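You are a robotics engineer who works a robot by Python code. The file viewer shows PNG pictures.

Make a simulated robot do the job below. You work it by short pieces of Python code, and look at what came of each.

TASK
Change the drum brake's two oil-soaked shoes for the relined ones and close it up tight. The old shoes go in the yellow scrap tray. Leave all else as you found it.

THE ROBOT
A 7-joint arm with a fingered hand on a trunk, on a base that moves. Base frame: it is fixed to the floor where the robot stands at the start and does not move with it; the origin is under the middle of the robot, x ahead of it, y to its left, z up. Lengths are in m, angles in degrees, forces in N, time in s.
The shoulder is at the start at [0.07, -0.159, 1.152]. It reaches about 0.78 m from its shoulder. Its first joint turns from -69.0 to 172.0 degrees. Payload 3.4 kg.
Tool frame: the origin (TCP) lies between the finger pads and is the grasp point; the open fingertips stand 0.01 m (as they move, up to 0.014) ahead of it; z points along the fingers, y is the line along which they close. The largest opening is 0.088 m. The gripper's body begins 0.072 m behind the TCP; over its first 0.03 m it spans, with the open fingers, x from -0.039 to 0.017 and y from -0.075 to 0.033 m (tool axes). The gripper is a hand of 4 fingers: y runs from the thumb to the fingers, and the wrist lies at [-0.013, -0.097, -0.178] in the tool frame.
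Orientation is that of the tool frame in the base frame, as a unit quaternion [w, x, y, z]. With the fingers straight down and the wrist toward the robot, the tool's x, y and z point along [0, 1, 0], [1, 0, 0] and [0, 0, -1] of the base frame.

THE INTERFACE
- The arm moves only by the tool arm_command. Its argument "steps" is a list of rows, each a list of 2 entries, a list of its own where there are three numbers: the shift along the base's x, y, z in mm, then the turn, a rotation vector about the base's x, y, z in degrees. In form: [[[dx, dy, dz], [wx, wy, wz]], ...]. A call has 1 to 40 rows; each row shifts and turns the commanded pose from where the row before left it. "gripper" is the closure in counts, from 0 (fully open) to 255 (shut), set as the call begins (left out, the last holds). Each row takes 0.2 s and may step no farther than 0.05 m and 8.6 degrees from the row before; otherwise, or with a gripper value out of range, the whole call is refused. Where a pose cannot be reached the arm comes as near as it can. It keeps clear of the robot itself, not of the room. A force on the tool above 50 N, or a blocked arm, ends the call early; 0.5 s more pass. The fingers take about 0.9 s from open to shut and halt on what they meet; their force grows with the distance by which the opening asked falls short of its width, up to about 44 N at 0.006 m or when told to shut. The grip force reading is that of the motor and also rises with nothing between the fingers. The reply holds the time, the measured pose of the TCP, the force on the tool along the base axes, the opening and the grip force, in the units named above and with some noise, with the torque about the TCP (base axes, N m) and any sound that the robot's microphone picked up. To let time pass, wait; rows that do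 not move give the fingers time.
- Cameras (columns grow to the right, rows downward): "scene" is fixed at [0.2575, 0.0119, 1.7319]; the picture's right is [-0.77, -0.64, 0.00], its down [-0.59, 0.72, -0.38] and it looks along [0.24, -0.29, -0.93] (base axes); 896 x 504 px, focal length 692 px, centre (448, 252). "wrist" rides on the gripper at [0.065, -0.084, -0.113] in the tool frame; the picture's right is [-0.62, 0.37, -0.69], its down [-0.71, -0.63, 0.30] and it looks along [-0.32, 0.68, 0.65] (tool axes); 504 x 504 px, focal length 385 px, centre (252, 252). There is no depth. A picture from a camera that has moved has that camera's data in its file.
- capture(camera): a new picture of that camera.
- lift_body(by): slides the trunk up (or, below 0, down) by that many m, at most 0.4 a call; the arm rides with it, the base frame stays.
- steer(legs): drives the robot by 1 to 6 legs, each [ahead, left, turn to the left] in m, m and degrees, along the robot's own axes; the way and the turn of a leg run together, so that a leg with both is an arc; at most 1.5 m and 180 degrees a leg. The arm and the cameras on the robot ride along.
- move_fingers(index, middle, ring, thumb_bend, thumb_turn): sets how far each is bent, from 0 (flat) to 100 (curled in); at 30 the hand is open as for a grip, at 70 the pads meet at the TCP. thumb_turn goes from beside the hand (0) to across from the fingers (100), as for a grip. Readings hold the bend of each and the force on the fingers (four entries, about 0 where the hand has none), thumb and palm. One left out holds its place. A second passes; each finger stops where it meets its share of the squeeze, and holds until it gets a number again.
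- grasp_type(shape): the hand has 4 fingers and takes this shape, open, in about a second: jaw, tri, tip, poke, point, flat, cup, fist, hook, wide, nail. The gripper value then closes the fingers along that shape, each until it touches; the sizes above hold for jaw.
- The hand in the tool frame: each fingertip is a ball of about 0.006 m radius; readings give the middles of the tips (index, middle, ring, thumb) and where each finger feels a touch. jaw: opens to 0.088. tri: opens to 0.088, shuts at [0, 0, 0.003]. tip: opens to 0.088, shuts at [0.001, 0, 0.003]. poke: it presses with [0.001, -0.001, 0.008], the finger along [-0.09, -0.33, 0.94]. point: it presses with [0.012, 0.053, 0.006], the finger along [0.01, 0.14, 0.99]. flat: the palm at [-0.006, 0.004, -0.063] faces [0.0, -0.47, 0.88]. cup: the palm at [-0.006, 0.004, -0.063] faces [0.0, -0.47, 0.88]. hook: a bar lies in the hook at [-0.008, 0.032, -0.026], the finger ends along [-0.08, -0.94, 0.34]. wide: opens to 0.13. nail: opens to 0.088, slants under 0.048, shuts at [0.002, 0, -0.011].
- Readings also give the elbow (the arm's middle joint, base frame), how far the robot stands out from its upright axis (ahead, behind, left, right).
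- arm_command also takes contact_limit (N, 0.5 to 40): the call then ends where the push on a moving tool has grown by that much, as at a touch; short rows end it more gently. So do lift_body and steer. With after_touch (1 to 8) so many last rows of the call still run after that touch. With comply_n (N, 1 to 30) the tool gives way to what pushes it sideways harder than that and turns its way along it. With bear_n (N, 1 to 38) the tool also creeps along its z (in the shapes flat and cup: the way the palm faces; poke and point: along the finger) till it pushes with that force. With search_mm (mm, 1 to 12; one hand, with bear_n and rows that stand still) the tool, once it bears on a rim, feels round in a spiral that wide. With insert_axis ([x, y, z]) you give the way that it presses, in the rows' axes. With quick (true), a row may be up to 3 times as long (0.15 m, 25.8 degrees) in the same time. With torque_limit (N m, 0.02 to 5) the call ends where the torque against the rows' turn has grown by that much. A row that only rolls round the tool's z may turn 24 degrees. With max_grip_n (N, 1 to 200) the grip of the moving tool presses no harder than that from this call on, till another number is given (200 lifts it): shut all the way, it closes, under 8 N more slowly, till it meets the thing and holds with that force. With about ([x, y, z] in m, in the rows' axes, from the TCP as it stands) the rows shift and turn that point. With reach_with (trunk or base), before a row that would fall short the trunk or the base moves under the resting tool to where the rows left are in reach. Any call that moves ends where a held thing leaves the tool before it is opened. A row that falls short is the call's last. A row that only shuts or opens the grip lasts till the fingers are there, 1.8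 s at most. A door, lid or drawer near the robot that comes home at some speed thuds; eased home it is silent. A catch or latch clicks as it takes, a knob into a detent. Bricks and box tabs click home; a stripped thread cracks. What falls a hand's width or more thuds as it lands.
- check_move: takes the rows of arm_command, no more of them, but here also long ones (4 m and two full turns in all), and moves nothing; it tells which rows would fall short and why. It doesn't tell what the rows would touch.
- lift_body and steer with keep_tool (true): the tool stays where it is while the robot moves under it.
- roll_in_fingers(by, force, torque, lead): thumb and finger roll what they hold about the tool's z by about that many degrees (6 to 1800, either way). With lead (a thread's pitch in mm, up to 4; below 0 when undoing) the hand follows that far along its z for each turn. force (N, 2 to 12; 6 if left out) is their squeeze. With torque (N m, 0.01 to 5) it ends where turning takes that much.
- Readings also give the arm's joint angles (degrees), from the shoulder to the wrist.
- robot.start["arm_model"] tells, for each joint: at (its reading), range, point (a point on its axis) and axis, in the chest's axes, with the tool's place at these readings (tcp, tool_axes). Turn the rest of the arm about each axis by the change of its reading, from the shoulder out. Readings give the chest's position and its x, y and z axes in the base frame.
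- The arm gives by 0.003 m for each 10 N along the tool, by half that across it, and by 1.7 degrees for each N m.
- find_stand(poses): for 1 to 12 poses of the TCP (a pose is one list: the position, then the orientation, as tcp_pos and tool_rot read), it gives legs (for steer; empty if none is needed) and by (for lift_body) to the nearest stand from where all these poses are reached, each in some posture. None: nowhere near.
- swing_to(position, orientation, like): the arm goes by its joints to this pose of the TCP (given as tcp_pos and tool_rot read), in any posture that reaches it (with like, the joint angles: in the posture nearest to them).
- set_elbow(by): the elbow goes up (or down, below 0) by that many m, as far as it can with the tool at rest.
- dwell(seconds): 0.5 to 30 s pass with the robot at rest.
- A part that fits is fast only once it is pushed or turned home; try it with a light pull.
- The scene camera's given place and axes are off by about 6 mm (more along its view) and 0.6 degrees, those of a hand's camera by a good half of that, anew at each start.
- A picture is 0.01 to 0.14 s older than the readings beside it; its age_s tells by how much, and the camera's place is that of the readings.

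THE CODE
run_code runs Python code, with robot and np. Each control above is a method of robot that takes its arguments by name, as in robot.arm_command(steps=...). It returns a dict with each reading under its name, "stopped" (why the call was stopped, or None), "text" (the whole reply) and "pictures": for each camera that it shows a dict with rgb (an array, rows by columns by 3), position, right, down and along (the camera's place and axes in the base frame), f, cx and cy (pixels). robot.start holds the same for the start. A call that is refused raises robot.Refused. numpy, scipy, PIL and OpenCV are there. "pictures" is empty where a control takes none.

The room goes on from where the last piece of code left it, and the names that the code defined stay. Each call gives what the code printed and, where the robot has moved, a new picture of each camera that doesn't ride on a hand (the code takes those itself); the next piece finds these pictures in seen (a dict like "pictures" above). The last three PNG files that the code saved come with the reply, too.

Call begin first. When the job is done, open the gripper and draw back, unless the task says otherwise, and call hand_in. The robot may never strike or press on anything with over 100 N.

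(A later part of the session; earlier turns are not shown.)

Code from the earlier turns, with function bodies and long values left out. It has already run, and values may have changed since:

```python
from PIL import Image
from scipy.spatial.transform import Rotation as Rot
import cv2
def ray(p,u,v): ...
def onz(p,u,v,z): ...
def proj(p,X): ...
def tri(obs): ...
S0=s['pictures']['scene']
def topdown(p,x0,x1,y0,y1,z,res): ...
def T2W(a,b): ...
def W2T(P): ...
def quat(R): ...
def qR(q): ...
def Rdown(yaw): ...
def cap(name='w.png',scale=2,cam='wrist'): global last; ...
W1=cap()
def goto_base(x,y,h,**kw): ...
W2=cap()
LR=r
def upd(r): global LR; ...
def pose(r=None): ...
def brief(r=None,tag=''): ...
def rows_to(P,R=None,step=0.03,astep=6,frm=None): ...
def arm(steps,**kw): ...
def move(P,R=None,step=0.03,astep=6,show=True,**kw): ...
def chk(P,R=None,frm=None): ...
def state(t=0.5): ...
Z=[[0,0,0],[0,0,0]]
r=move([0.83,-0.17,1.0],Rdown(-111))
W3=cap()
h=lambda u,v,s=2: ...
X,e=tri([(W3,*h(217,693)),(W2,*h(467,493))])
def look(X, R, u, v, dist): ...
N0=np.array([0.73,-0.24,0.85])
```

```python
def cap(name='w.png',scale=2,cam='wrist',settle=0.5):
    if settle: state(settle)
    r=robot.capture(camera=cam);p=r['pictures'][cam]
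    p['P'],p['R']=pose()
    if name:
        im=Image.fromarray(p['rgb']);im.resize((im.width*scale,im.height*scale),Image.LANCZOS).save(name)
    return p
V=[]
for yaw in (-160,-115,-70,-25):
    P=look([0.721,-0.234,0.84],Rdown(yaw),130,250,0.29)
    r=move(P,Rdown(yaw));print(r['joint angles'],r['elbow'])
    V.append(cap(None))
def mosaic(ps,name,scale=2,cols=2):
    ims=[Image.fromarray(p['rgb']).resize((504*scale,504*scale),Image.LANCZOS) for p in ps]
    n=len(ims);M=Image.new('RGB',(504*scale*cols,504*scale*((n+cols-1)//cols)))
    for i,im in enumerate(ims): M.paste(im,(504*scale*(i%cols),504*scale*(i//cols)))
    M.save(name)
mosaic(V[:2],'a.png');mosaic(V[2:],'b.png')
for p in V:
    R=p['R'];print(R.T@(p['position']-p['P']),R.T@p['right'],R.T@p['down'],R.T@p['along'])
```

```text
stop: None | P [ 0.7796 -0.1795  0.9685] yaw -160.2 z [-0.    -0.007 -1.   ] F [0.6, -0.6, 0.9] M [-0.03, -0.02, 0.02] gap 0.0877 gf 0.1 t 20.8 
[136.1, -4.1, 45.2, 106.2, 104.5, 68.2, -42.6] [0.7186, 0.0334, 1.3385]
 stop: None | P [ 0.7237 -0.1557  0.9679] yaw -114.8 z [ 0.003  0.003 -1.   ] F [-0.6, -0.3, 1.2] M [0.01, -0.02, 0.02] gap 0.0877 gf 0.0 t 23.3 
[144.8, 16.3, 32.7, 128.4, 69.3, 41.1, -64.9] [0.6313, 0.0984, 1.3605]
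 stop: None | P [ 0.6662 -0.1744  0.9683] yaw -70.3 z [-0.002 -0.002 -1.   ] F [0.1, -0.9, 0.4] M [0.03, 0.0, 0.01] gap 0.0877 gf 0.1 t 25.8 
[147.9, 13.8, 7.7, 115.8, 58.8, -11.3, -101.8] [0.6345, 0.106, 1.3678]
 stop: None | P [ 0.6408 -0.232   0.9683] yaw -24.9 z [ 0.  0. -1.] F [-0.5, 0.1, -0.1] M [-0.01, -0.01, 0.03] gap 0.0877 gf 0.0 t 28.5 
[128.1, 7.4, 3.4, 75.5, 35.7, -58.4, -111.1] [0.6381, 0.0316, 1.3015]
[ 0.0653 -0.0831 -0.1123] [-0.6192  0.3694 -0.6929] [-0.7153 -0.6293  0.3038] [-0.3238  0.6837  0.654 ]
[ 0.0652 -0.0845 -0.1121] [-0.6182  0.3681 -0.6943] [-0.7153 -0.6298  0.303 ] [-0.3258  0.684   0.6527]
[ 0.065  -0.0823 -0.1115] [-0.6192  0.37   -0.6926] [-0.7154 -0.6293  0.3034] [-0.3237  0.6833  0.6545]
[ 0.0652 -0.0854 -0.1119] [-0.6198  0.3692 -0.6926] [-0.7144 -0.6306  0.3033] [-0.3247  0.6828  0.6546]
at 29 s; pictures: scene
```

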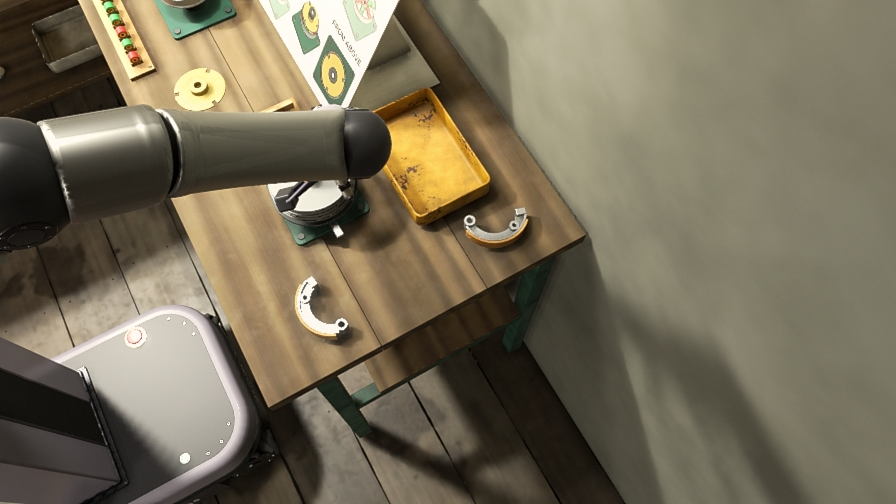

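View /workdir/runs/start0/a.png

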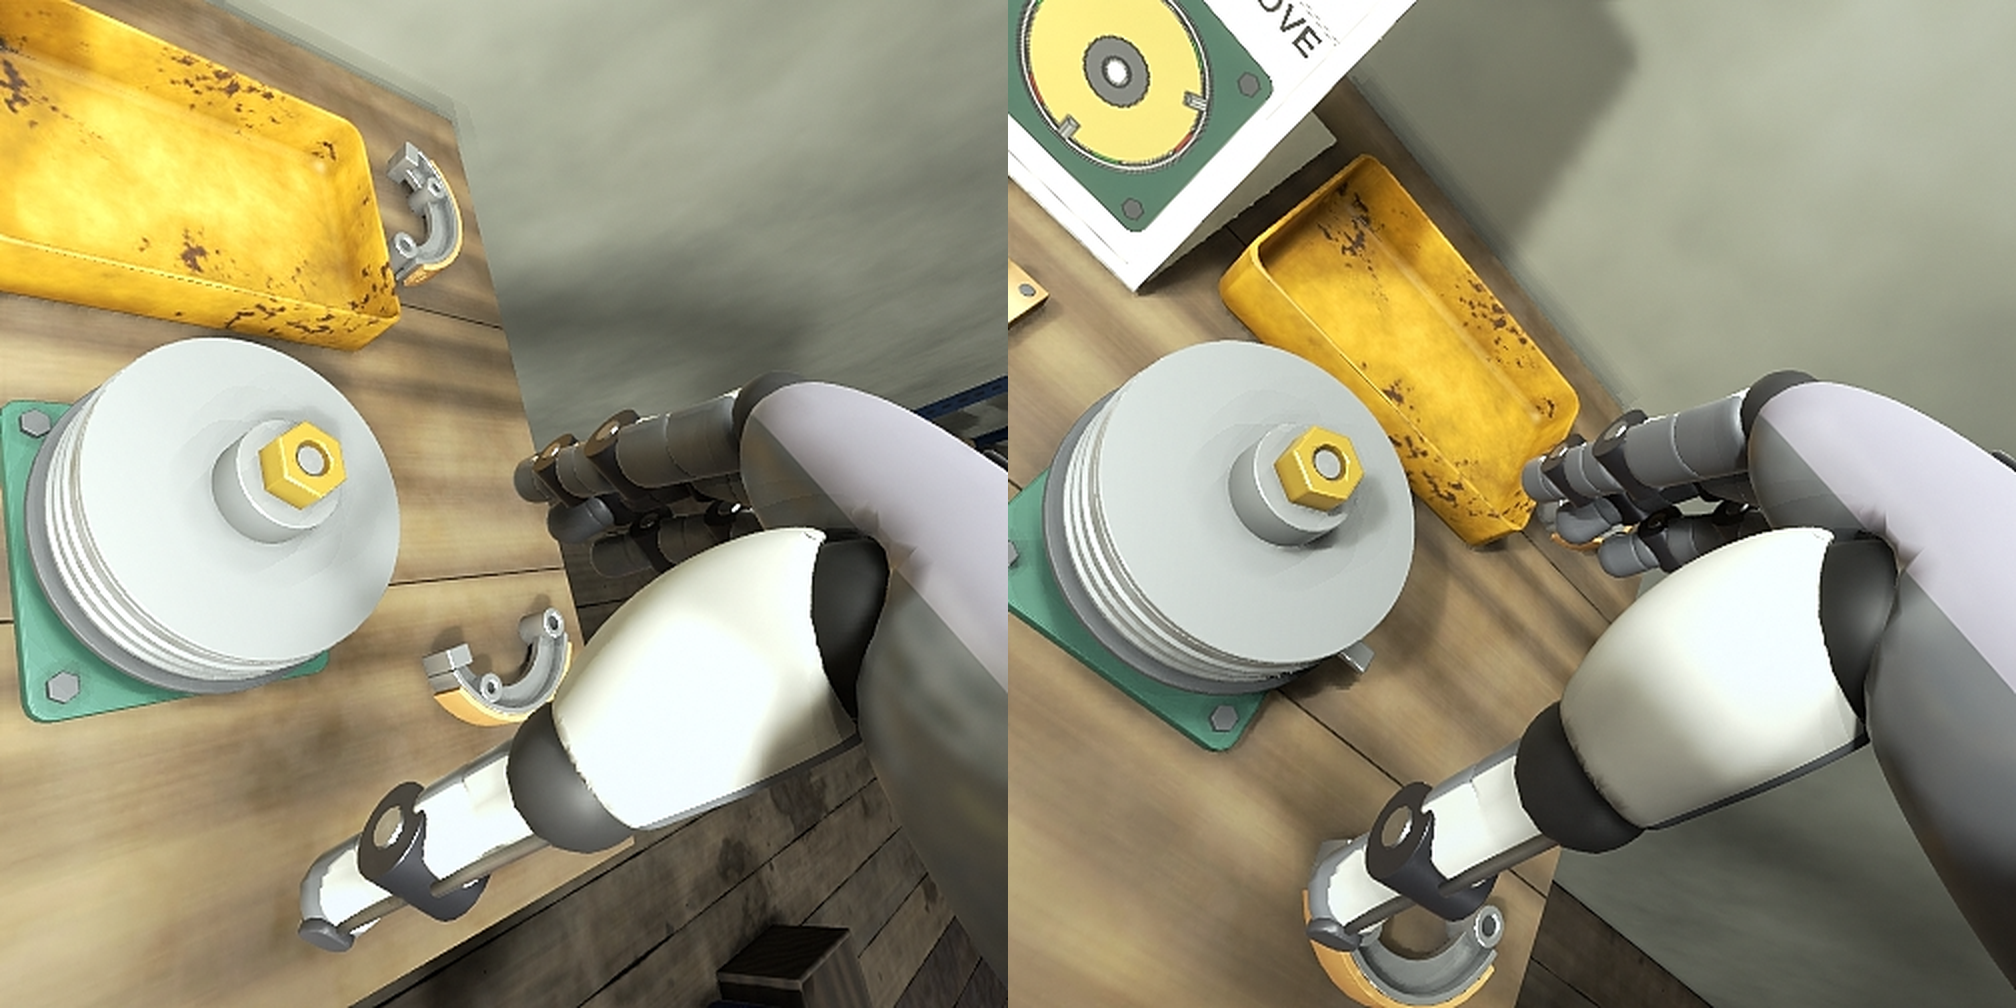

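View /workdir/runs/start0/b.png

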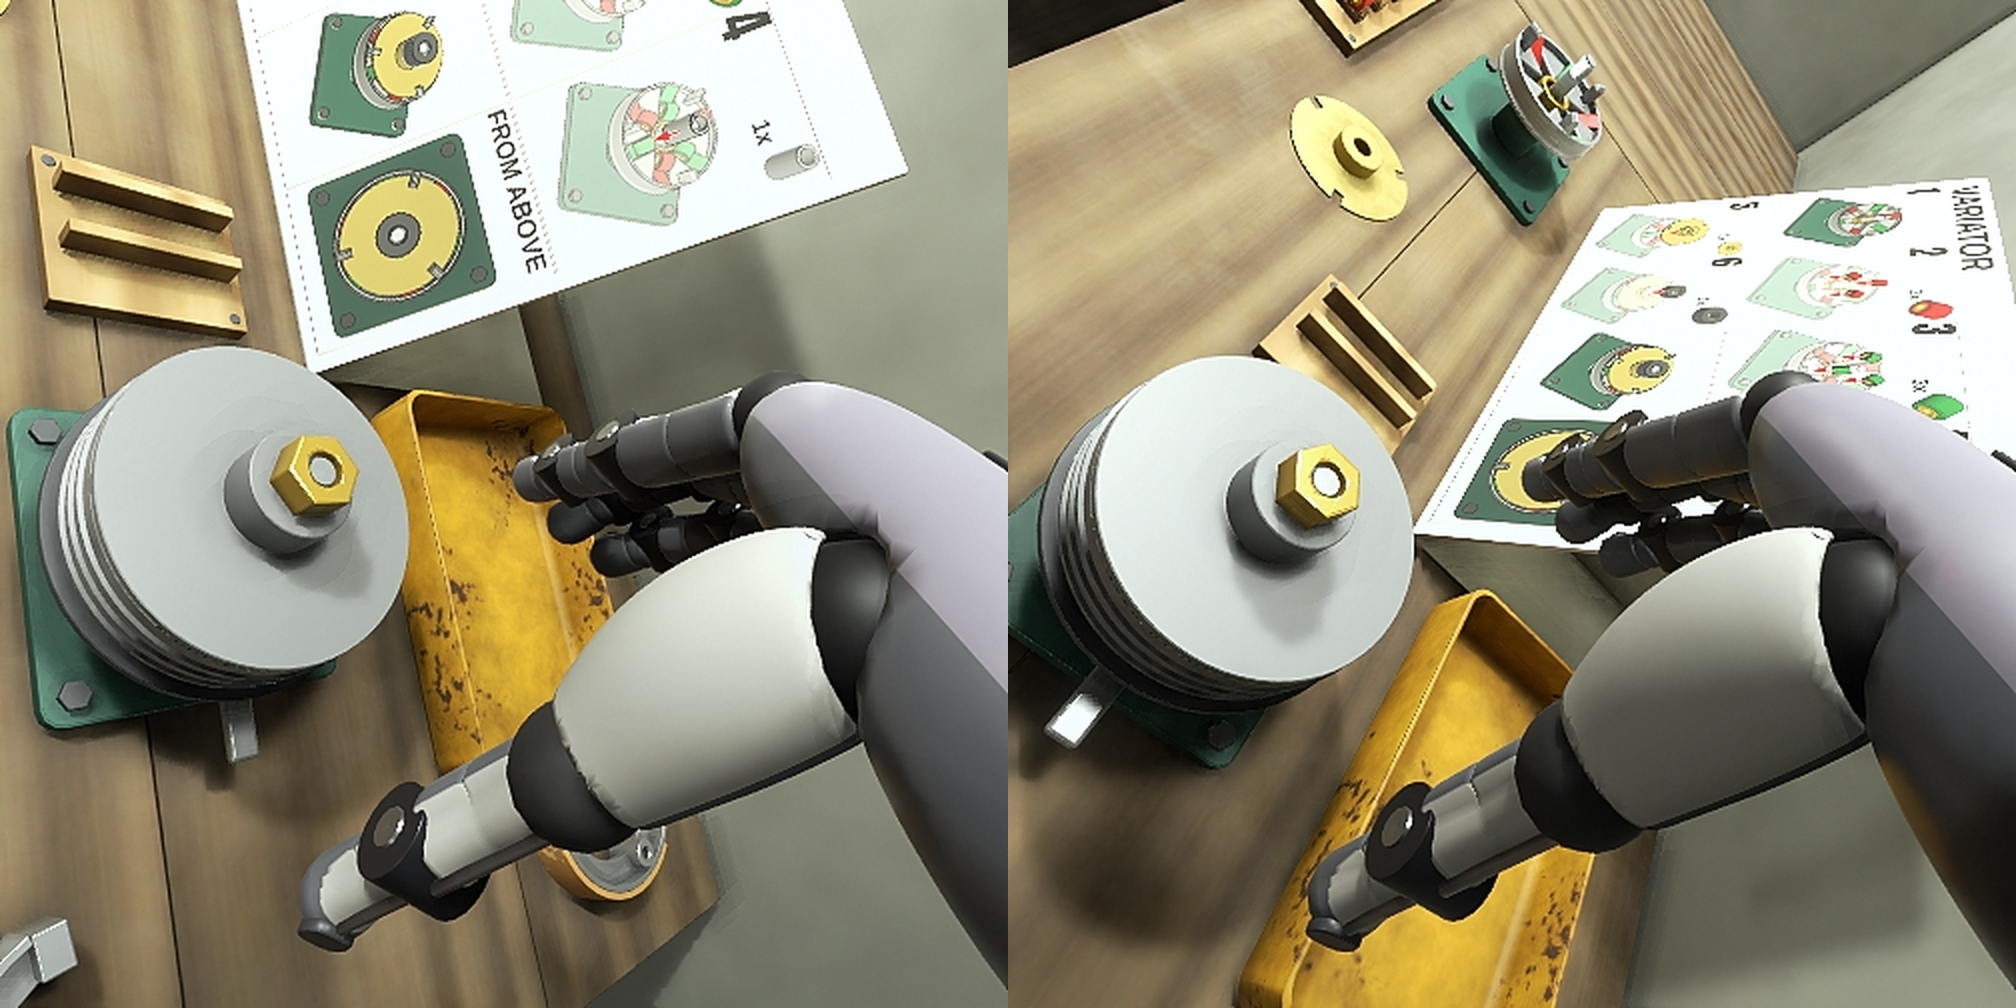

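```python
Ps=[];Cs=[]
for i in range(8):
    r=state(0.5);Ps.append(r['tcp_pos']+list(r['tool_rot']))
    p=robot.capture(camera='wrist')['pictures']['wrist'];Cs.append(p['position'])
    im=cv2.cvtColor(p['rgb'],cv2.COLOR_RGB2GRAY).astype(np.float32)[100:380,0:230]
    if i==0: im0=im
    print(r['tcp_pos'],r['tool_rot'],r['joint angles'],r['chest position'],p['position'],np.round(cv2.phaseCorrelate(im0,im)[0],2))
print(np.std(Ps,0),np.std(Cs,0))
```

```text
[0.6409, -0.232, 0.9682] [0.002, 0.844, 0.537, 0.001] [128.2, 7.4, 3.4, 75.6, 35.8, -58.3, -111.1] [0.9275, 0.2461, 1.1505] [ 0.5906 -0.1368  1.08  ] [0. 0.]
[0.6409, -0.232, 0.9682] [0.002, 0.844, 0.537, 0.001] [128.2, 7.4, 3.4, 75.6, 35.8, -58.3, -111.1] [0.9275, 0.2461, 1.1505] [ 0.5906 -0.1368  1.08  ] [ 0.01 -0.03]
[0.6409, -0.232, 0.9682] [0.002, 0.844, 0.537, 0.001] [128.2, 7.4, 3.4, 75.6, 35.8, -58.3, -111.1] [0.9275, 0.2461, 1.1505] [ 0.5906 -0.1368  1.0799] [ 0.03 -0.  ]
[0.6409, -0.232, 0.9682] [0.002, 0.844, 0.537, 0.001] [128.2, 7.4, 3.4, 75.6, 35.8, -58.3, -111.1] [0.9275, 0.2461, 1.1505] [ 0.5906 -0.1368  1.0799] [ 0.02 -0.02]
[0.6409, -0.232, 0.9682] [0.002, 0.844, 0.537, 0.001] [128.2, 7.4, 3.4, 75.6, 35.8, -58.3, -111.1] [0.9275, 0.2461, 1.1505] [ 0.5906 -0.1368  1.0799] [ 0.03 -0.01]
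[0.6409, -0.232, 0.9682] [0.002, 0.844, 0.537, 0.001] [128.2, 7.4, 3.4, 75.6, 35.8, -58.3, -111.1] [0.9275, 0.2461, 1.1505] [ 0.5906 -0.1368  1.0799] [ 0.03 -0.01]
[0.6409, -0.232, 0.9682] [0.002, 0.844, 0.537, 0.001] [128.2, 7.4, 3.4, 75.6, 35.8, -58.3, -111.1] [0.9275, 0.2461, 1.1505] [ 0.5906 -0.1368  1.0799] [ 0.01 -0.  ]
[0.6409, -0.232, 0.9682] [0.002, 0.844, 0.537, 0.001] [128.2, 7.4, 3.4, 75.6, 35.8, -58.3, -111.1] [0.9275, 0.2461, 1.1505] [ 0.5906 -0.1368  1.0799] [ 0.01 -0.01]
[0. 0. 0. 0. 0. 0. 0.] [0. 0. 0.]
at 33 s; pictures: scene
```

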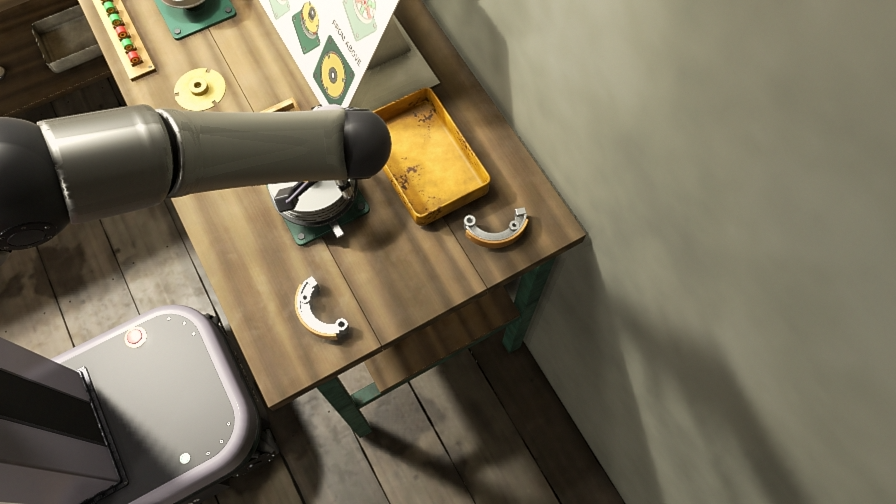

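```python
from scipy.optimize import least_squares
views=dict(V0=V[0],V1=V[1],V2=V[2],V3=V[3],W2=W2,W3=W3,S=S0)
OBS={
'spindle':dict(V0=(311,460),V1=(318,461),V2=(324,470),V3=(318,479),W3=(487,640),S=(304.3,161.7)),
'b1':dict(V0=(63,686),V2=(43,431),W3=(217,693),W2=(467,493)),
'b2':dict(V1=(216,717),V2=(73,695),S=(300.8,235.7),W2=(555,591)),
'b3':dict(V3=(213,736),S=(360.6,206.4)),
'Aeye':dict(V0=(553,625),V1=(481,925),S=(341.3,323.7)),
'Aboss':dict(V0=(491,688),S=(304.5,297)),
'Beye':dict(V0=(405,244),S=(469.3,219.8)),
'Bboss':dict(V0=(435,186),V2=(647,850),S=(513.7,224.8)),
'r1':dict(V2=(50,160),V3=(325,285),W3=(10,470),S=(247.7,120)),
'r2':dict(V2=(235,319),W3=(233,470),V1=(19,290),S=(307.1,128.6)),
'disc':dict(V3=(355,148),W2=(196,240),S=(197.2,84.5)),
'cardc':dict(V1=(108,71),V2=(398,235),W3=(313,302),W2=(510,246),S=(332.7,75)),
'cardtop':dict(V2=(909,173),W3=(768,81),W2=(817,98)),
}
def corr(p,x):
    R=np.stack([p['right'],p['down'],p['along']],1)
    q=dict(p);q['position']=p['position']+R@x[:3]
    R2=R@Rot.from_rotvec(x[3:6]).as_matrix()
    q['right'],q['down'],q['along']=R2.T
    return q
def BA(OBS,views,skip=()):
    names=list(OBS)
    ob={n:[(k,np.array(uv if k[0]=='S' else h(*uv))) for k,uv in OBS[n].items() if k not in skip] for n in names}
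    names=[n for n in names if len(ob[n])>1]
    X0=np.concatenate([tri([(views[k],*uv) for k,uv in ob[n]])[0] for n in names])
    def res(x,pr=False):
        vs={k:corr(p,x[6:12] if k[0]=='S' else x[:6]) for k,p in views.items()}
        out=[]
        for i,n in enumerate(names):
            X=x[12+3*i:15+3*i];e=[proj(vs[k],X)-uv for k,uv in ob[n]];out+=e
            if pr: print(n,X,{k:list(np.round(ee,1)) for (k,_),ee in zip(ob[n],e)}.__repr__().replace('np.float64',''))
        return np.concatenate(out+[x[:3]/0.003*.4,x[3:6]/0.006*.4,x[6:9]/0.007*.4,x[9:12]/0.01*.4])
    s_=least_squares(res,np.concatenate([np.zeros(12),X0]),x_scale=0.001,loss='soft_l1',f_scale=0.7)
    res(s_.x,True);print(s_.x[:6],s_.x[6:12],np.sqrt(np.mean(s_.fun**2)))
    return s_.x[:6],s_.x[6:12],{n:s_.x[12+3*i:15+3*i] for i,n in enumerate(names)}
xw,xs,PT=BA(OBS,views)
```

```text
spindle [ 0.7179 -0.2376  0.874 ] {'V0': [(-0.3), (-0.7)], 'V1': [(1.2), (1.6)], 'V2': [(-0.5), (0.3)], 'V3': [(0.7), (-2.1)], 'W3': [(-0.6), (-0.3)], 'S': [(0.3), (0.4)]}
b1 [ 0.7835 -0.2083  0.7724] {'V0': [(-0.5), (0.2)], 'V2': [(0.1), (0.0)], 'W3': [(0.3), (0.2)], 'W2': [(0.3), (0.2)]}
b2 [ 0.6889 -0.1724  0.7731] {'V1': [(-0.4), (0.6)], 'V2': [(0.6), (-0.0)], 'S': [(-0.2), (0.3)], 'W2': [(0.1), (-0.4)]}
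b3 [ 0.6481 -0.2626  0.7836] {'V3': [(0.1), (-0.0)], 'S': [(-0.0), (0.3)]}
Aeye [ 0.5466 -0.1089  0.7842] {'V0': [(-0.2), (-1.8)], 'V1': [(-0.1), (0.5)], 'S': [(-0.1), (-0.1)]}
Aboss [ 0.6138 -0.1044  0.7843] {'V0': [(-0.1), (-0.2)], 'S': [(-0.3), (0.1)]}
Beye [ 0.5074 -0.3497  0.7844] {'V0': [(0.0), (0.0)], 'S': [(0.0), (-0.0)]}
Bboss [ 0.4518 -0.3864  0.7851] {'V0': [(0.0), (-0.1)], 'V2': [(-0.3), (0.5)], 'S': [(0.0), (-1.0)]}
r1 [ 0.8965 -0.2664  0.7716] {'V2': [(-1.1), (0.5)], 'V3': [(0.6), (-0.3)], 'W3': [(0.2), (-0.3)], 'S': [(0.2), (0.0)]}
r2 [ 0.8119 -0.315   0.7717] {'V2': [(-0.2), (0.2)], 'W3': [(-0.0), (0.1)], 'V1': [(0.1), (-0.3)], 'S': [(-0.1), (0.1)]}
disc [ 1.0079 -0.2619  0.7741] {'V3': [(0.4), (-0.2)], 'W2': [(-0.2), (0.8)], 'S': [(0.3), (-0.4)]}
cardc [ 0.8203 -0.3946  0.8222] {'V1': [(0.4), (0.1)], 'V2': [(-0.3), (-0.0)], 'W3': [(-0.1), (-0.2)], 'W2': [(-0.1), (0.1)], 'S': [(-0.2), (-0.1)]}
cardtop [ 0.7231 -0.4848  1.026 ] {'V2': [(-0.4), (0.1)], 'W3': [(0.3), (0.2)], 'W2': [(0.2), (-0.6)]}
[ 0.0001  0.0022 -0.0005  0.0079  0.0003 -0.0016] [-0.0075  0.0029  0.0051  0.0044  0.0118  0.0004] 0.4686028672074075
at 33 s; pictures: none, as the robot has not moved
```

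```python
cw=lambda p:corr(p,xw)
cs=lambda p:corr(p,xs)
from PIL import ImageDraw
def ortho(p,c,z,half,n=500,grid=0.01,marks=()):
    # base +x up, +y left
    res=2*half/n
    im=Image.fromarray(topdown(p,c[0]-half,c[0]+half,c[1]-half,c[1]+half,z,res)[:n,:n]);d=ImageDraw.Draw(im,'RGBA')
    if grid:
        k=int(half/grid)
        for i in range(-k,k+1):
            t=n/2+i*grid/res;col=(255,0,0,130) if i==0 else (0,120,255,70)
            d.line([(t,0),(t,n)],fill=col);d.line([(0,t),(n,t)],fill=col)
    for m in marks:
        u,v=(c[1]+half-m[1])/res,(c[0]+half-m[0])/res;rr=(m[2]/res if len(m)>2 else 2)
        d.ellipse([u-rr,v-rr,u+rr,v+rr],outline=(255,0,255,255))
    return im
def tile(ims,name,cols=3):
    w,hh=ims[0].size;M=Image.new('RGB',(w*min(cols,len(ims)),hh*((len(ims)+cols-1)//cols)))
    for i,im in enumerate(ims): M.paste(im,(w*(i%cols),hh*(i//cols)))
    M.save(name)
def draw(p,curves,box=None,scale=3):
    im=Image.fromarray(p['rgb']);box=box or (0,0,im.width,im.height)
    im=im.crop(box);im=im.resize((im.width*scale,im.height*scale),Image.LANCZOS);d=ImageDraw.Draw(im)
    for c in curves:
        uv=(proj(p,np.atleast_2d(c))+.5-box[:2])*scale
        if len(uv)==1: d.ellipse([*(uv[0]-2),*(uv[0]+2)],outline=(255,0,0))
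        else: d.line([tuple(x) for x in uv],fill=(255,0,255))
    return im
def circ(c,r,z,n=60):
    t=np.linspace(0,2*np.pi,n);return np.stack([c[0]+r*np.cos(t),c[1]+r*np.sin(t),np.full(n,z)],1)
SP=PT['spindle']
tile([ortho(cw(p),SP,0.876,0.025,400,0.005) for p in V+[W3]]+[ortho(cs(S0),SP,0.876,0.025,400,0.005)],'a.png')
tile([draw(cw(p),[circ(SP,0.06,0.845),circ(SP,0.018,0.845),circ(SP,0.018,0.864)],(0,150,230,390),3) for p in V[:2]],'b.png')
```

```text
at 33 s; pictures: a.png, b.png
```

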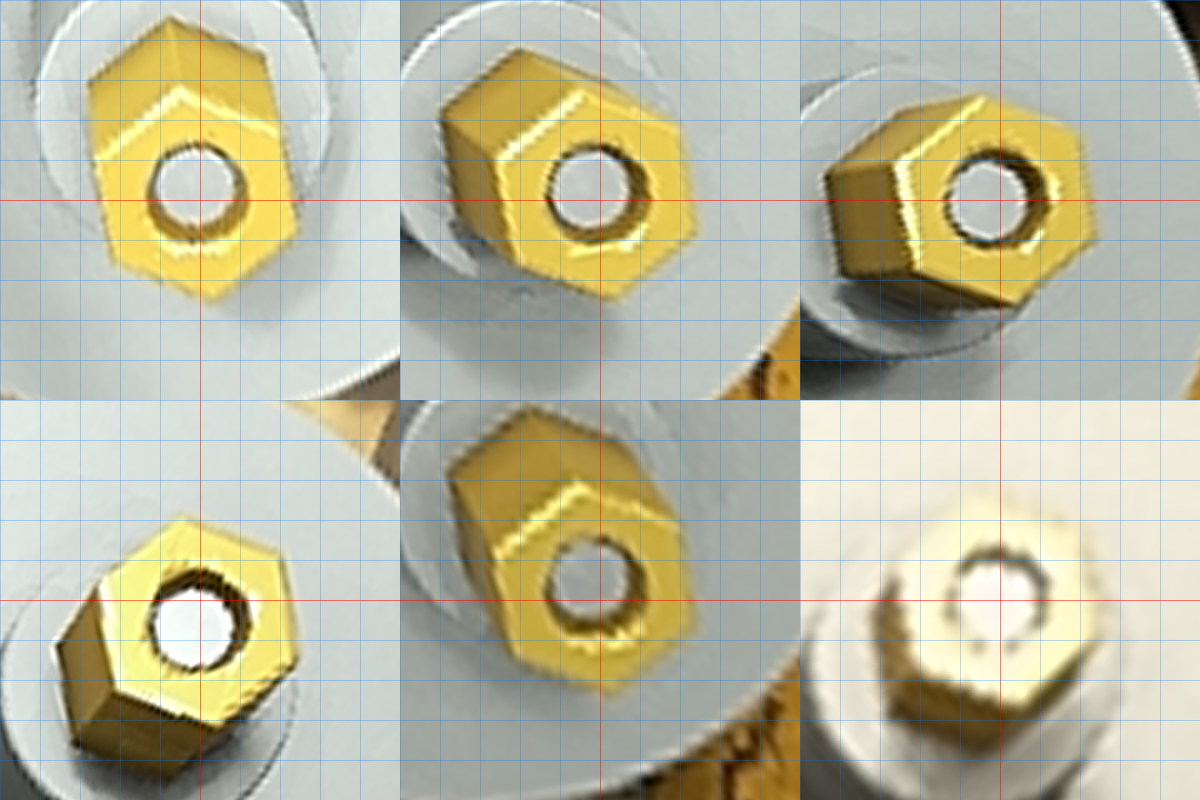

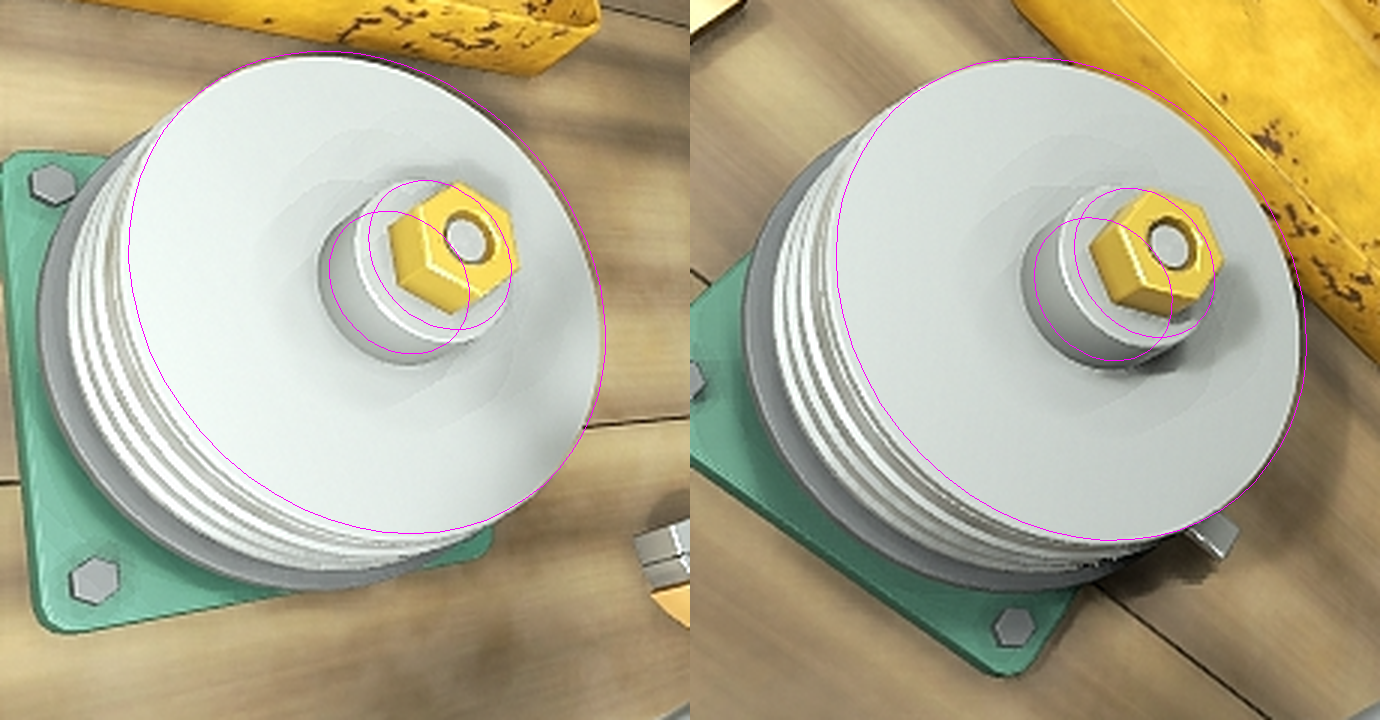

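```python
SP=np.array([0.7186,-0.2371,0.8755])
r=move([0.70,-0.15,0.97],Rdown(-111))
FT={};ims=[]
for sh in ('jaw','tri','nail','tip'):
    r=upd(robot.grasp_type(shape=sh));print(sh,r['finger_gap'],r['bend'],r['fingertips'])
    for g in (60,110,150,190,220,245):
        r=arm([Z]*2,gripper=g);r=state(0.5);FT[sh,g]=r
        print('  ',g,r['finger_gap'],r['grasp_force'],r['bend'],r['fingertips'])
        if g==190: ims.append(cap(None,settle=0))
    r=arm([Z]*2,gripper=0)
tile([draw(p,[],None,1) for p in ims],'a.png',2)
```

```text
stop: None | P [ 0.6992 -0.1486  0.969 ] yaw -110.6 z [ 0.003  0.004 -1.   ] F [0.0, -1.0, 0.3] M [-0.03, -0.03, -0.04] gap 0.0877 gf 0.1 t 36.5 
jaw 0.0877 [30.0, 30.0, 30.0, 30.0, 97.0] [[0.0052, 0.0488, 0.0023], [-0.009, 0.0501, 0.0026], [-0.0239, 0.0504, 0.0001], [0.0002, -0.0502, 0.0003]]
   60 0.0665 0.0 [40.0, 40.0, 39.0, 40.0, 99.0] [[0.0054, 0.0389, 0.0033], [-0.0081, 0.0397, 0.0033], [-0.023, 0.0397, -0.0003], [-0.0001, -0.0402, 0.0028]]
   110 0.0491 0.0 [47.0, 47.0, 47.0, 48.0, 100.0] [[0.0047, 0.031, 0.0031], [-0.0082, 0.0313, 0.0026], [-0.0234, 0.0319, 0.0], [-0.0006, -0.0313, 0.0024]]
   150 0.0359 0.1 [54.0, 54.0, 53.0, 52.0, 100.0] [[0.0058, 0.024, 0.0031], [-0.0087, 0.024, 0.0023], [-0.0235, 0.0249, 0.0004], [0.0, -0.0244, 0.002]]
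   190 0.0226 0.0 [60.0, 60.0, 60.0, 61.0, 100.0] [[0.0055, 0.0169, 0.0029], [-0.0091, 0.0174, 0.0031], [-0.0226, 0.0174, 0.0003], [0.0006, -0.0177, 0.0027]]
   220 0.0133 0.3 [65.0, 65.0, 64.0, 64.0, 100.0] [[0.0049, 0.0118, 0.0026], [-0.0088, 0.0118, 0.0035], [-0.0225, 0.0123, -0.0005], [0.0003, -0.0128, 0.0021]]
   245 0.0041 0.1 [68.0, 69.0, 69.0, 68.0, 100.0] [[0.0057, 0.0081, 0.0042], [-0.0084, 0.0077, 0.0029], [-0.0224, 0.0083, 0.0002], [-0.0007, -0.0076, 0.0012]]
tri 0.0796 [32.0, 30.0, 94.0, 35.0, 97.0] [[0.0062, 0.0495, 0.0016], [-0.0078, 0.0494, 0.0035], [-0.0203, -0.0054, -0.044], [-0.0004, -0.0502, 0.0007]]
   60 0.0675 0.1 [39.0, 40.0, 95.0, 40.0, 98.0] [[0.0075, 0.0412, 0.0045], [-0.007, 0.0403, 0.0022], [-0.0212, -0.0064, -0.0466], [0.0005, -0.0403, 0.0032]]
   110 0.0507 0.1 [47.0, 47.0, 95.0, 48.0, 100.0] [[0.0072, 0.0308, 0.0046], [-0.0079, 0.0309, 0.0037], [-0.0212, -0.0064, -0.0466], [0.0008, -0.0312, 0.003]]
   150 0.0346 0.0 [53.0, 54.0, 95.0, 56.0, 100.0] [[0.0067, 0.0234, 0.0038], [-0.0064, 0.0244, 0.003], [-0.0209, -0.0059, -0.0463], [0.0005, -0.0234, 0.0018]]
   190 0.021 0.0 [59.0, 60.0, 95.0, 61.0, 100.0] [[0.0083, 0.0167, 0.0039], [-0.007, 0.0167, 0.0031], [-0.0217, -0.005, -0.0472], [-0.0003, -0.0184, 0.0035]]
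   220 0.0117 0.1 [65.0, 65.0, 95.0, 65.0, 100.0] [[0.0069, 0.0118, 0.0034], [-0.0068, 0.0122, 0.003], [-0.0213, -0.0056, -0.0464], [-0.0001, -0.0119, 0.0028]]
   245 0.0048 0.2 [69.0, 68.0, 95.0, 68.0, 100.0] [[0.0071, 0.0079, 0.0027], [-0.0063, 0.0086, 0.0043], [-0.0205, -0.0062, -0.0462], [-0.0002, -0.0084, 0.002]]
nail 0.0764 [32.0, 90.0, 95.0, 34.0, 98.0] [[0.0008, 0.0491, 0.0028], [-0.0084, -0.0032, -0.0357], [-0.0205, -0.0062, -0.0462], [0.0003, -0.0504, 0.0008]]
   60 0.0678 0.0 [40.0, 93.0, 95.0, 38.0, 100.0] [[-0.0001, 0.0398, 0.0009], [-0.0075, -0.003, -0.039], [-0.0205, -0.0062, -0.0462], [-0.0007, -0.0411, 0.0005]]
   110 0.0497 0.1 [53.0, 93.0, 95.0, 38.0, 100.0] [[0.0008, 0.0321, -0.0103], [-0.0065, -0.0026, -0.039], [-0.0205, -0.0062, -0.0462], [0.0016, -0.0327, -0.0105]]
   150 0.0368 0.1 [62.0, 93.0, 95.0, 42.0, 100.0] [[0.0008, 0.0244, -0.0106], [-0.0071, -0.0029, -0.0391], [-0.0205, -0.0062, -0.0462], [0.0005, -0.0244, -0.0117]]
   190 0.0221 0.1 [71.0, 93.0, 95.0, 50.0, 100.0] [[0.0017, 0.0179, -0.0103], [-0.0071, -0.0029, -0.0391], [-0.0217, -0.006, -0.047], [0.0013, -0.0179, -0.0115]]
   220 0.0113 0.0 [73.0, 93.0, 95.0, 50.0, 100.0] [[0.0022, 0.0123, -0.0101], [-0.0071, -0.0029, -0.0391], [-0.0217, -0.006, -0.047], [0.0019, -0.012, -0.0115]]
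   245 0.003 0.1 [74.0, 93.0, 95.0, 51.0, 100.0] [[0.0026, 0.008, -0.0098], [-0.0071, -0.0028, -0.0394], [-0.021, -0.0059, -0.0466], [0.002, -0.0082, -0.0125]]
tip 0.0831 [30.0, 93.0, 95.0, 34.0, 97.0] [[0.0005, 0.049, 0.0015], [-0.0071, -0.0028, -0.0394], [-0.021, -0.0059, -0.0466], [-0.0006, -0.0495, 0.0014]]
   60 0.0681 0.1 [39.0, 93.0, 95.0, 38.0, 100.0] [[-0.0004, 0.0409, 0.0028], [-0.0063, -0.0035, -0.0389], [-0.021, -0.0059, -0.0466], [0.0, -0.0412, 0.0034]]
   110 0.0503 0.1 [47.0, 93.0, 95.0, 47.0, 100.0] [[0.0, 0.0307, 0.0028], [-0.0063, -0.0035, -0.0389], [-0.021, -0.0059, -0.0466], [0.0005, -0.0306, 0.0027]]
   150 0.0366 0.1 [53.0, 93.0, 95.0, 53.0, 100.0] [[0.0002, 0.024, 0.0029], [-0.0072, -0.0035, -0.04], [-0.0209, -0.0056, -0.0462], [0.0006, -0.0249, 0.0018]]
   190 0.0225 0.1 [60.0, 93.0, 95.0, 60.0, 100.0] [[0.0002, 0.0168, 0.0023], [-0.0077, -0.003, -0.0393], [-0.0213, -0.0054, -0.0466], [-0.0011, -0.0181, 0.0018]]
   220 0.011 0.0 [63.0, 93.0, 95.0, 65.0, 100.0] [[0.0004, 0.0124, 0.0044], [-0.0067, -0.0028, -0.0395], [-0.0207, -0.0059, -0.0455], [-0.0003, -0.0121, 0.0018]]
   245 0.0034 0.0 [68.0, 93.0, 95.0, 69.0, 100.0] [[0.0009, 0.0066, 0.0023], [-0.0064, -0.0025, -0.0388], [-0.0211, -0.006, -0.047], [0.0003, -0.0088, 0.0026]]
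at 104 s; pictures: scene, a.png
```

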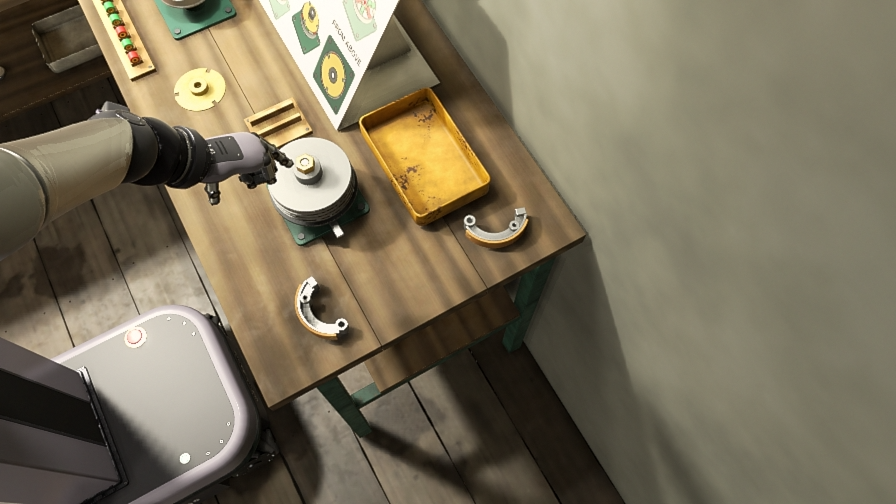

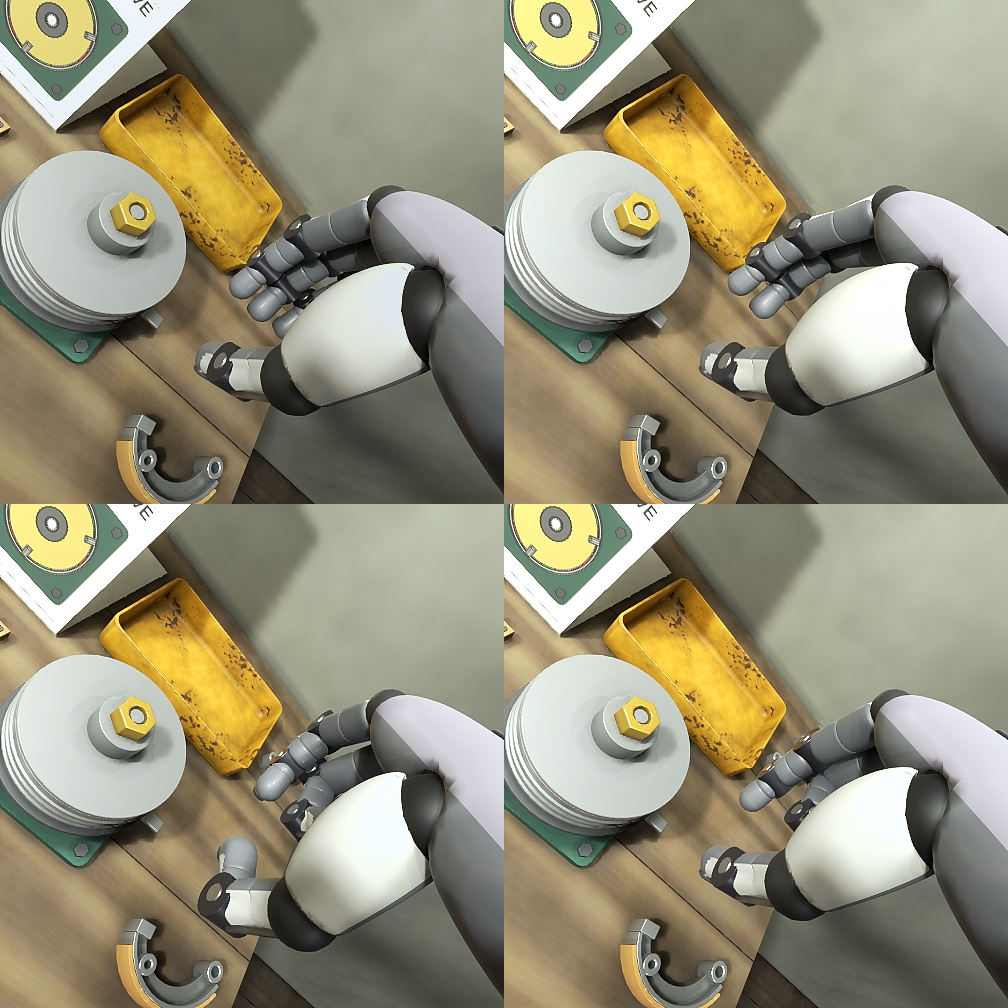

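```python
SA=np.array([0.585,-0.10,0.775])
def Rtilt(yaw,tx=0,ty=0):
    return Rdown(yaw)@Rot.from_rotvec([tx,ty,0],degrees=True).as_matrix()
VA=[]
for R,dist in ((Rdown(-140),0.24),(Rdown(-85),0.24),(Rtilt(-100,30,8),0.22)):
    P=look(SA,R,125,250,dist);print(P,W2T(P))
    r=move(P+[0,0,0.0],R)
    VA.append(cap(None))
tile([draw(p,[],(0,130,260,370),2) for p in VA],'a.png',3)
```

```text
[ 0.594  -0.0411  0.8629] [ 0.068  -0.0629]
 stop: None | P [ 0.5927 -0.0413  0.8631] yaw -140.3 z [ 0.003  0.001 -1.   ] F [1.3, -0.8, -0.4] M [0.03, 0.01, 0.0] gap 0.0823 gf 0.1 t 108.0 
[ 0.5419 -0.0589  0.8629] [ 0.0258 -0.0982]
 stop: None | P [ 0.5429 -0.0583  0.863 ] yaw -84.7 z [-0.004 -0.002 -1.   ] F [-0.1, 0.1, -0.2] M [-0.03, -0.03, 0.03] gap 0.0823 gf 0.0 t 111.4 
[ 0.5332 -0.0955  0.8474] [ 0.0308 -0.1354]
 stop: None | P [ 0.5353 -0.0975  0.8483] yaw -97.6 z [ 0.217  0.468 -0.856] F [0.2, 0.3, 1.1] M [0.0, 0.02, 0.0] gap 0.0823 gf 0.2 t 114.2
at 115 s; pictures: scene, a.png
```

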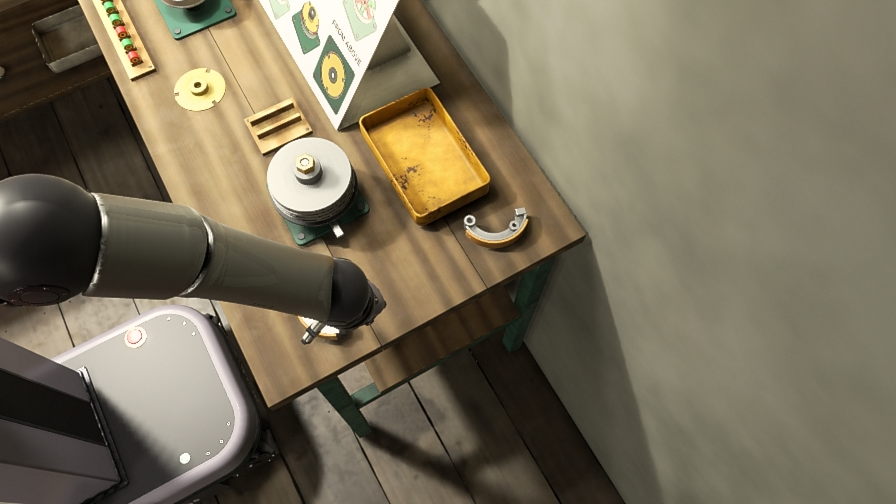

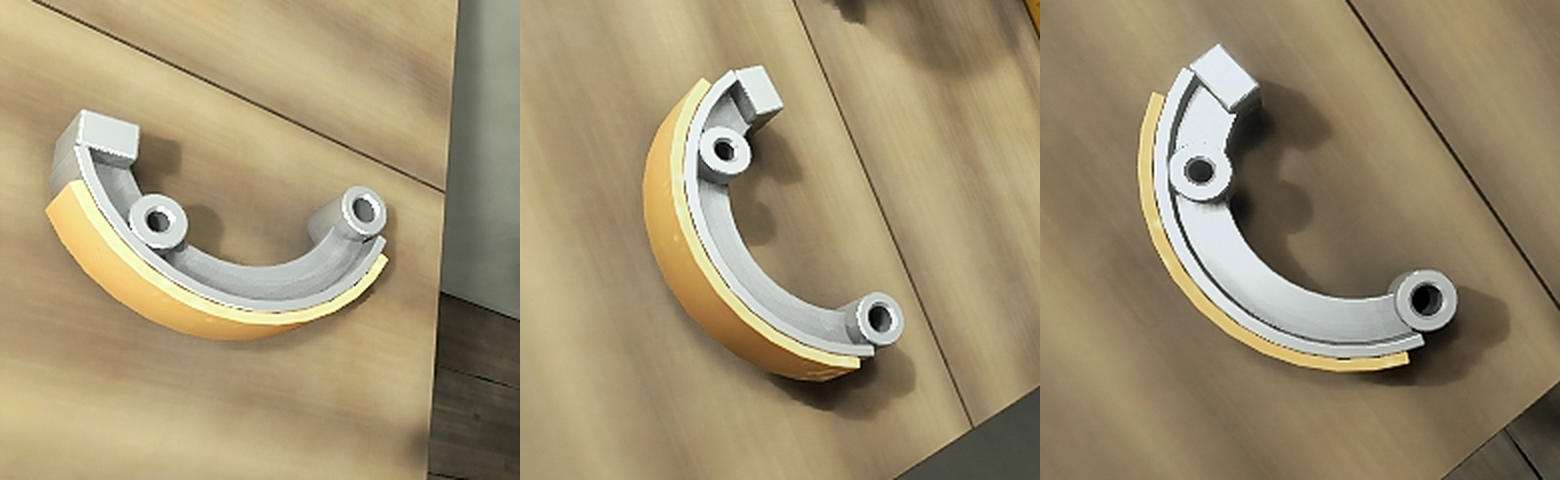

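```python
def g(u,v,i,box=(0,130),s=2,w=520): return ((u-i*w+.5)/s-.5+box[0],(v+.5)/s-.5+box[1])
for n,uv in dict(eye=[(363,210),(880,318),(1427,300)],boss=[(158,221),(726,153),(1201,171)],lin_end=[(388,258),(859,368),(1408,364)],lin_st=[(68,184),(701,78),(1153,93)]).items():
    print(n,tri([(cw(VA[i]),*g(*uv[i],i)) for i in range(3)]))
tile([ortho(cw(p),[0.585,-0.10],0.785,0.06,480,0.01) for p in VA],'a.png')
```

```text
eye (array([ 0.5445, -0.1078,  0.7798]), [array([0.6, 0. ]), array([-0.4,  0.4]), array([-0.2, -0.8])])
boss (array([ 0.612 , -0.104 ,  0.7794]), [array([ 0.8, -0.1]), array([-0.9, -0.2]), array([ 0.4, -0.3])])
lin_end (array([ 0.5392, -0.0902,  0.7804]), [array([0.5, 0.7]), array([-0.1, -0. ]), array([ 0.2, -1. ])])
lin_st (array([ 0.6327, -0.1139,  0.7795]), [array([ 0.7, -0.6]), array([-0.7,  0.5]), array([-0.5, -0.6])])
at 115 s; pictures: a.png
```

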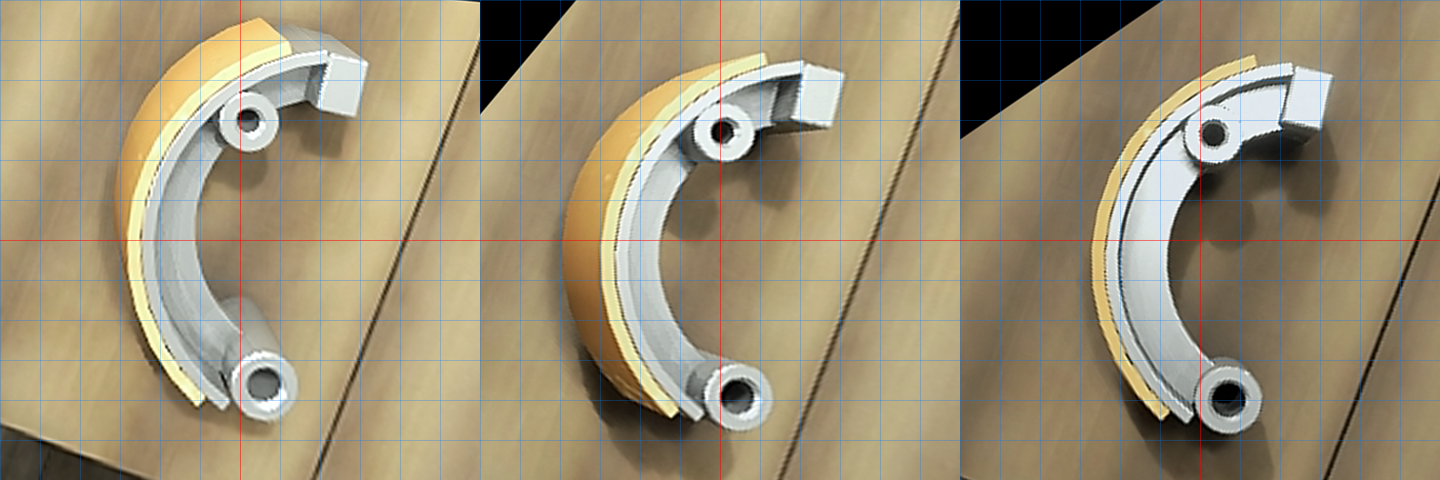

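```python
ih=lambda u,v:((u+.5)*2-.5,(v+.5)*2-.5)
for i in range(3): views['A%d'%i]=VA[i]
for n,uv in dict(Aeye=[(363,210),(880,318),(1427,300)],Aboss=[(158,221),(726,153),(1201,171)],lin_end=[(388,258),(859,368),(1408,364)],lin_st=[(68,184),(701,78),(1153,93)]).items():
    for i in range(3): OBS.setdefault(n,{})['A%d'%i]=ih(*g(*uv[i],i))
def BA(OBS,views,skip=(),sp=0.0007,sr=0.0015,pr=True):
    names=list(OBS)
    ob={n:[(k,np.array(uv if k[0]=='S' else h(*uv))) for k,uv in OBS[n].items() if k not in skip] for n in names}
    names=[n for n in names if len(ob[n])>1]
    vk=[k for k in views if k[0]!='S' and k not in skip];nv=len(vk)
    X0=np.concatenate([tri([(views[k],*uv) for k,uv in ob[n]])[0] for n in names])
    o=12+6*nv
    def mk(x):
        vs={k:corr(p,x[6:12]) for k,p in views.items() if k[0]=='S'}
        for j,k in enumerate(vk): vs[k]=corr(views[k],x[:6]+x[12+6*j:18+6*j])
        return vs
    def res(x,pr=False):
        vs=mk(x);out=[]
        for i,n in enumerate(names):
            X=x[o+3*i:o+3+3*i];e=[proj(vs[k],X)-uv for k,uv in ob[n]];out+=e
            if pr: print(n,X,np.round(np.abs(e).max(),1))
        pv=(x[12:o].reshape(-1,6)/([sp]*3+[sr]*3)*.4).ravel()
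        return np.concatenate(out+[x[:3]/0.003*.4,x[3:6]/0.006*.4,x[6:9]/0.007*.4,x[9:12]/0.01*.4,pv])
    s_=least_squares(res,np.concatenate([np.zeros(o),X0]),x_scale=0.001)
    res(s_.x,pr);print(s_.x[:6],s_.x[6:12],np.sqrt(np.mean(s_.fun**2)))
    cov=np.linalg.inv(s_.jac.T@s_.jac)*0.16;print('sd',np.sqrt(np.diag(cov))[:6])
    if pr:
        for j,k in enumerate(vk): print(k,np.round(s_.x[12+6*j:18+6*j]*1000,1))
    return s_.x[:6],s_.x[6:12],{n:s_.x[o+3*i:o+3+3*i] for i,n in enumerate(names)},mk(s_.x)
xw,xs,PT,VC=BA(OBS,views)
```

```text
spindle [ 0.7177 -0.2381  0.8724] 0.6
b1 [ 0.7833 -0.2088  0.7695] 0.5
b2 [ 0.6883 -0.1719  0.7706] 0.4
b3 [ 0.6499 -0.2659  0.7743] 0.3
Aeye [ 0.5451 -0.1075  0.7805] 0.7
Aboss [ 0.6122 -0.1039  0.7805] 0.6
Beye [ 0.5052 -0.3514  0.7802] 0.1
Bboss [ 0.4486 -0.3885  0.7802] 0.6
r1 [ 0.8964 -0.267   0.7697] 0.6
r2 [ 0.8116 -0.3158  0.7686] 0.3
disc [ 1.0083 -0.2624  0.7723] 0.5
cardc [ 0.8196 -0.396   0.8192] 0.4
cardtop [ 0.7221 -0.4857  1.0231] 0.4
lin_end [ 0.5399 -0.09    0.7812] 0.6
lin_st [ 0.6327 -0.1138  0.7803] 0.5
[ 0.0005  0.0013  0.0004  0.0039 -0.0033 -0.0009] [-0.0065  0.0016 -0.0021  0.001   0.0131  0.0014] 0.24127017629562247
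sd [0.0012 0.0007 0.0012 0.002  0.0021 0.0021]
V0 [-0.4 -0.2 -0.5  1.2 -0.4 -1.3]
V1 [ 0.4  0.8 -0.1 -1.3 -0.7  2. ]
V2 [-0.1  0.6  0.3 -0.9 -0.7 -0.4]
V3 [ 0.1 -0.3 -0.1  0.   0.8  0.8]
W2 [-0.1  0.1 -0.3  1.1  0.7 -1.5]
W3 [-0.2 -0.2  0.8 -0.1 -0.1  0.3]
A0 [ 0.6 -0.1 -0.1 -0.6  0.6  0.9]
A1 [-0.  -0.3 -0.   0.3 -0.  -0.3]
A2 [-0.2 -0.3  0.1  0.5 -0.3 -0.6]
at 115 s; pictures: none, as the robot has not moved
```

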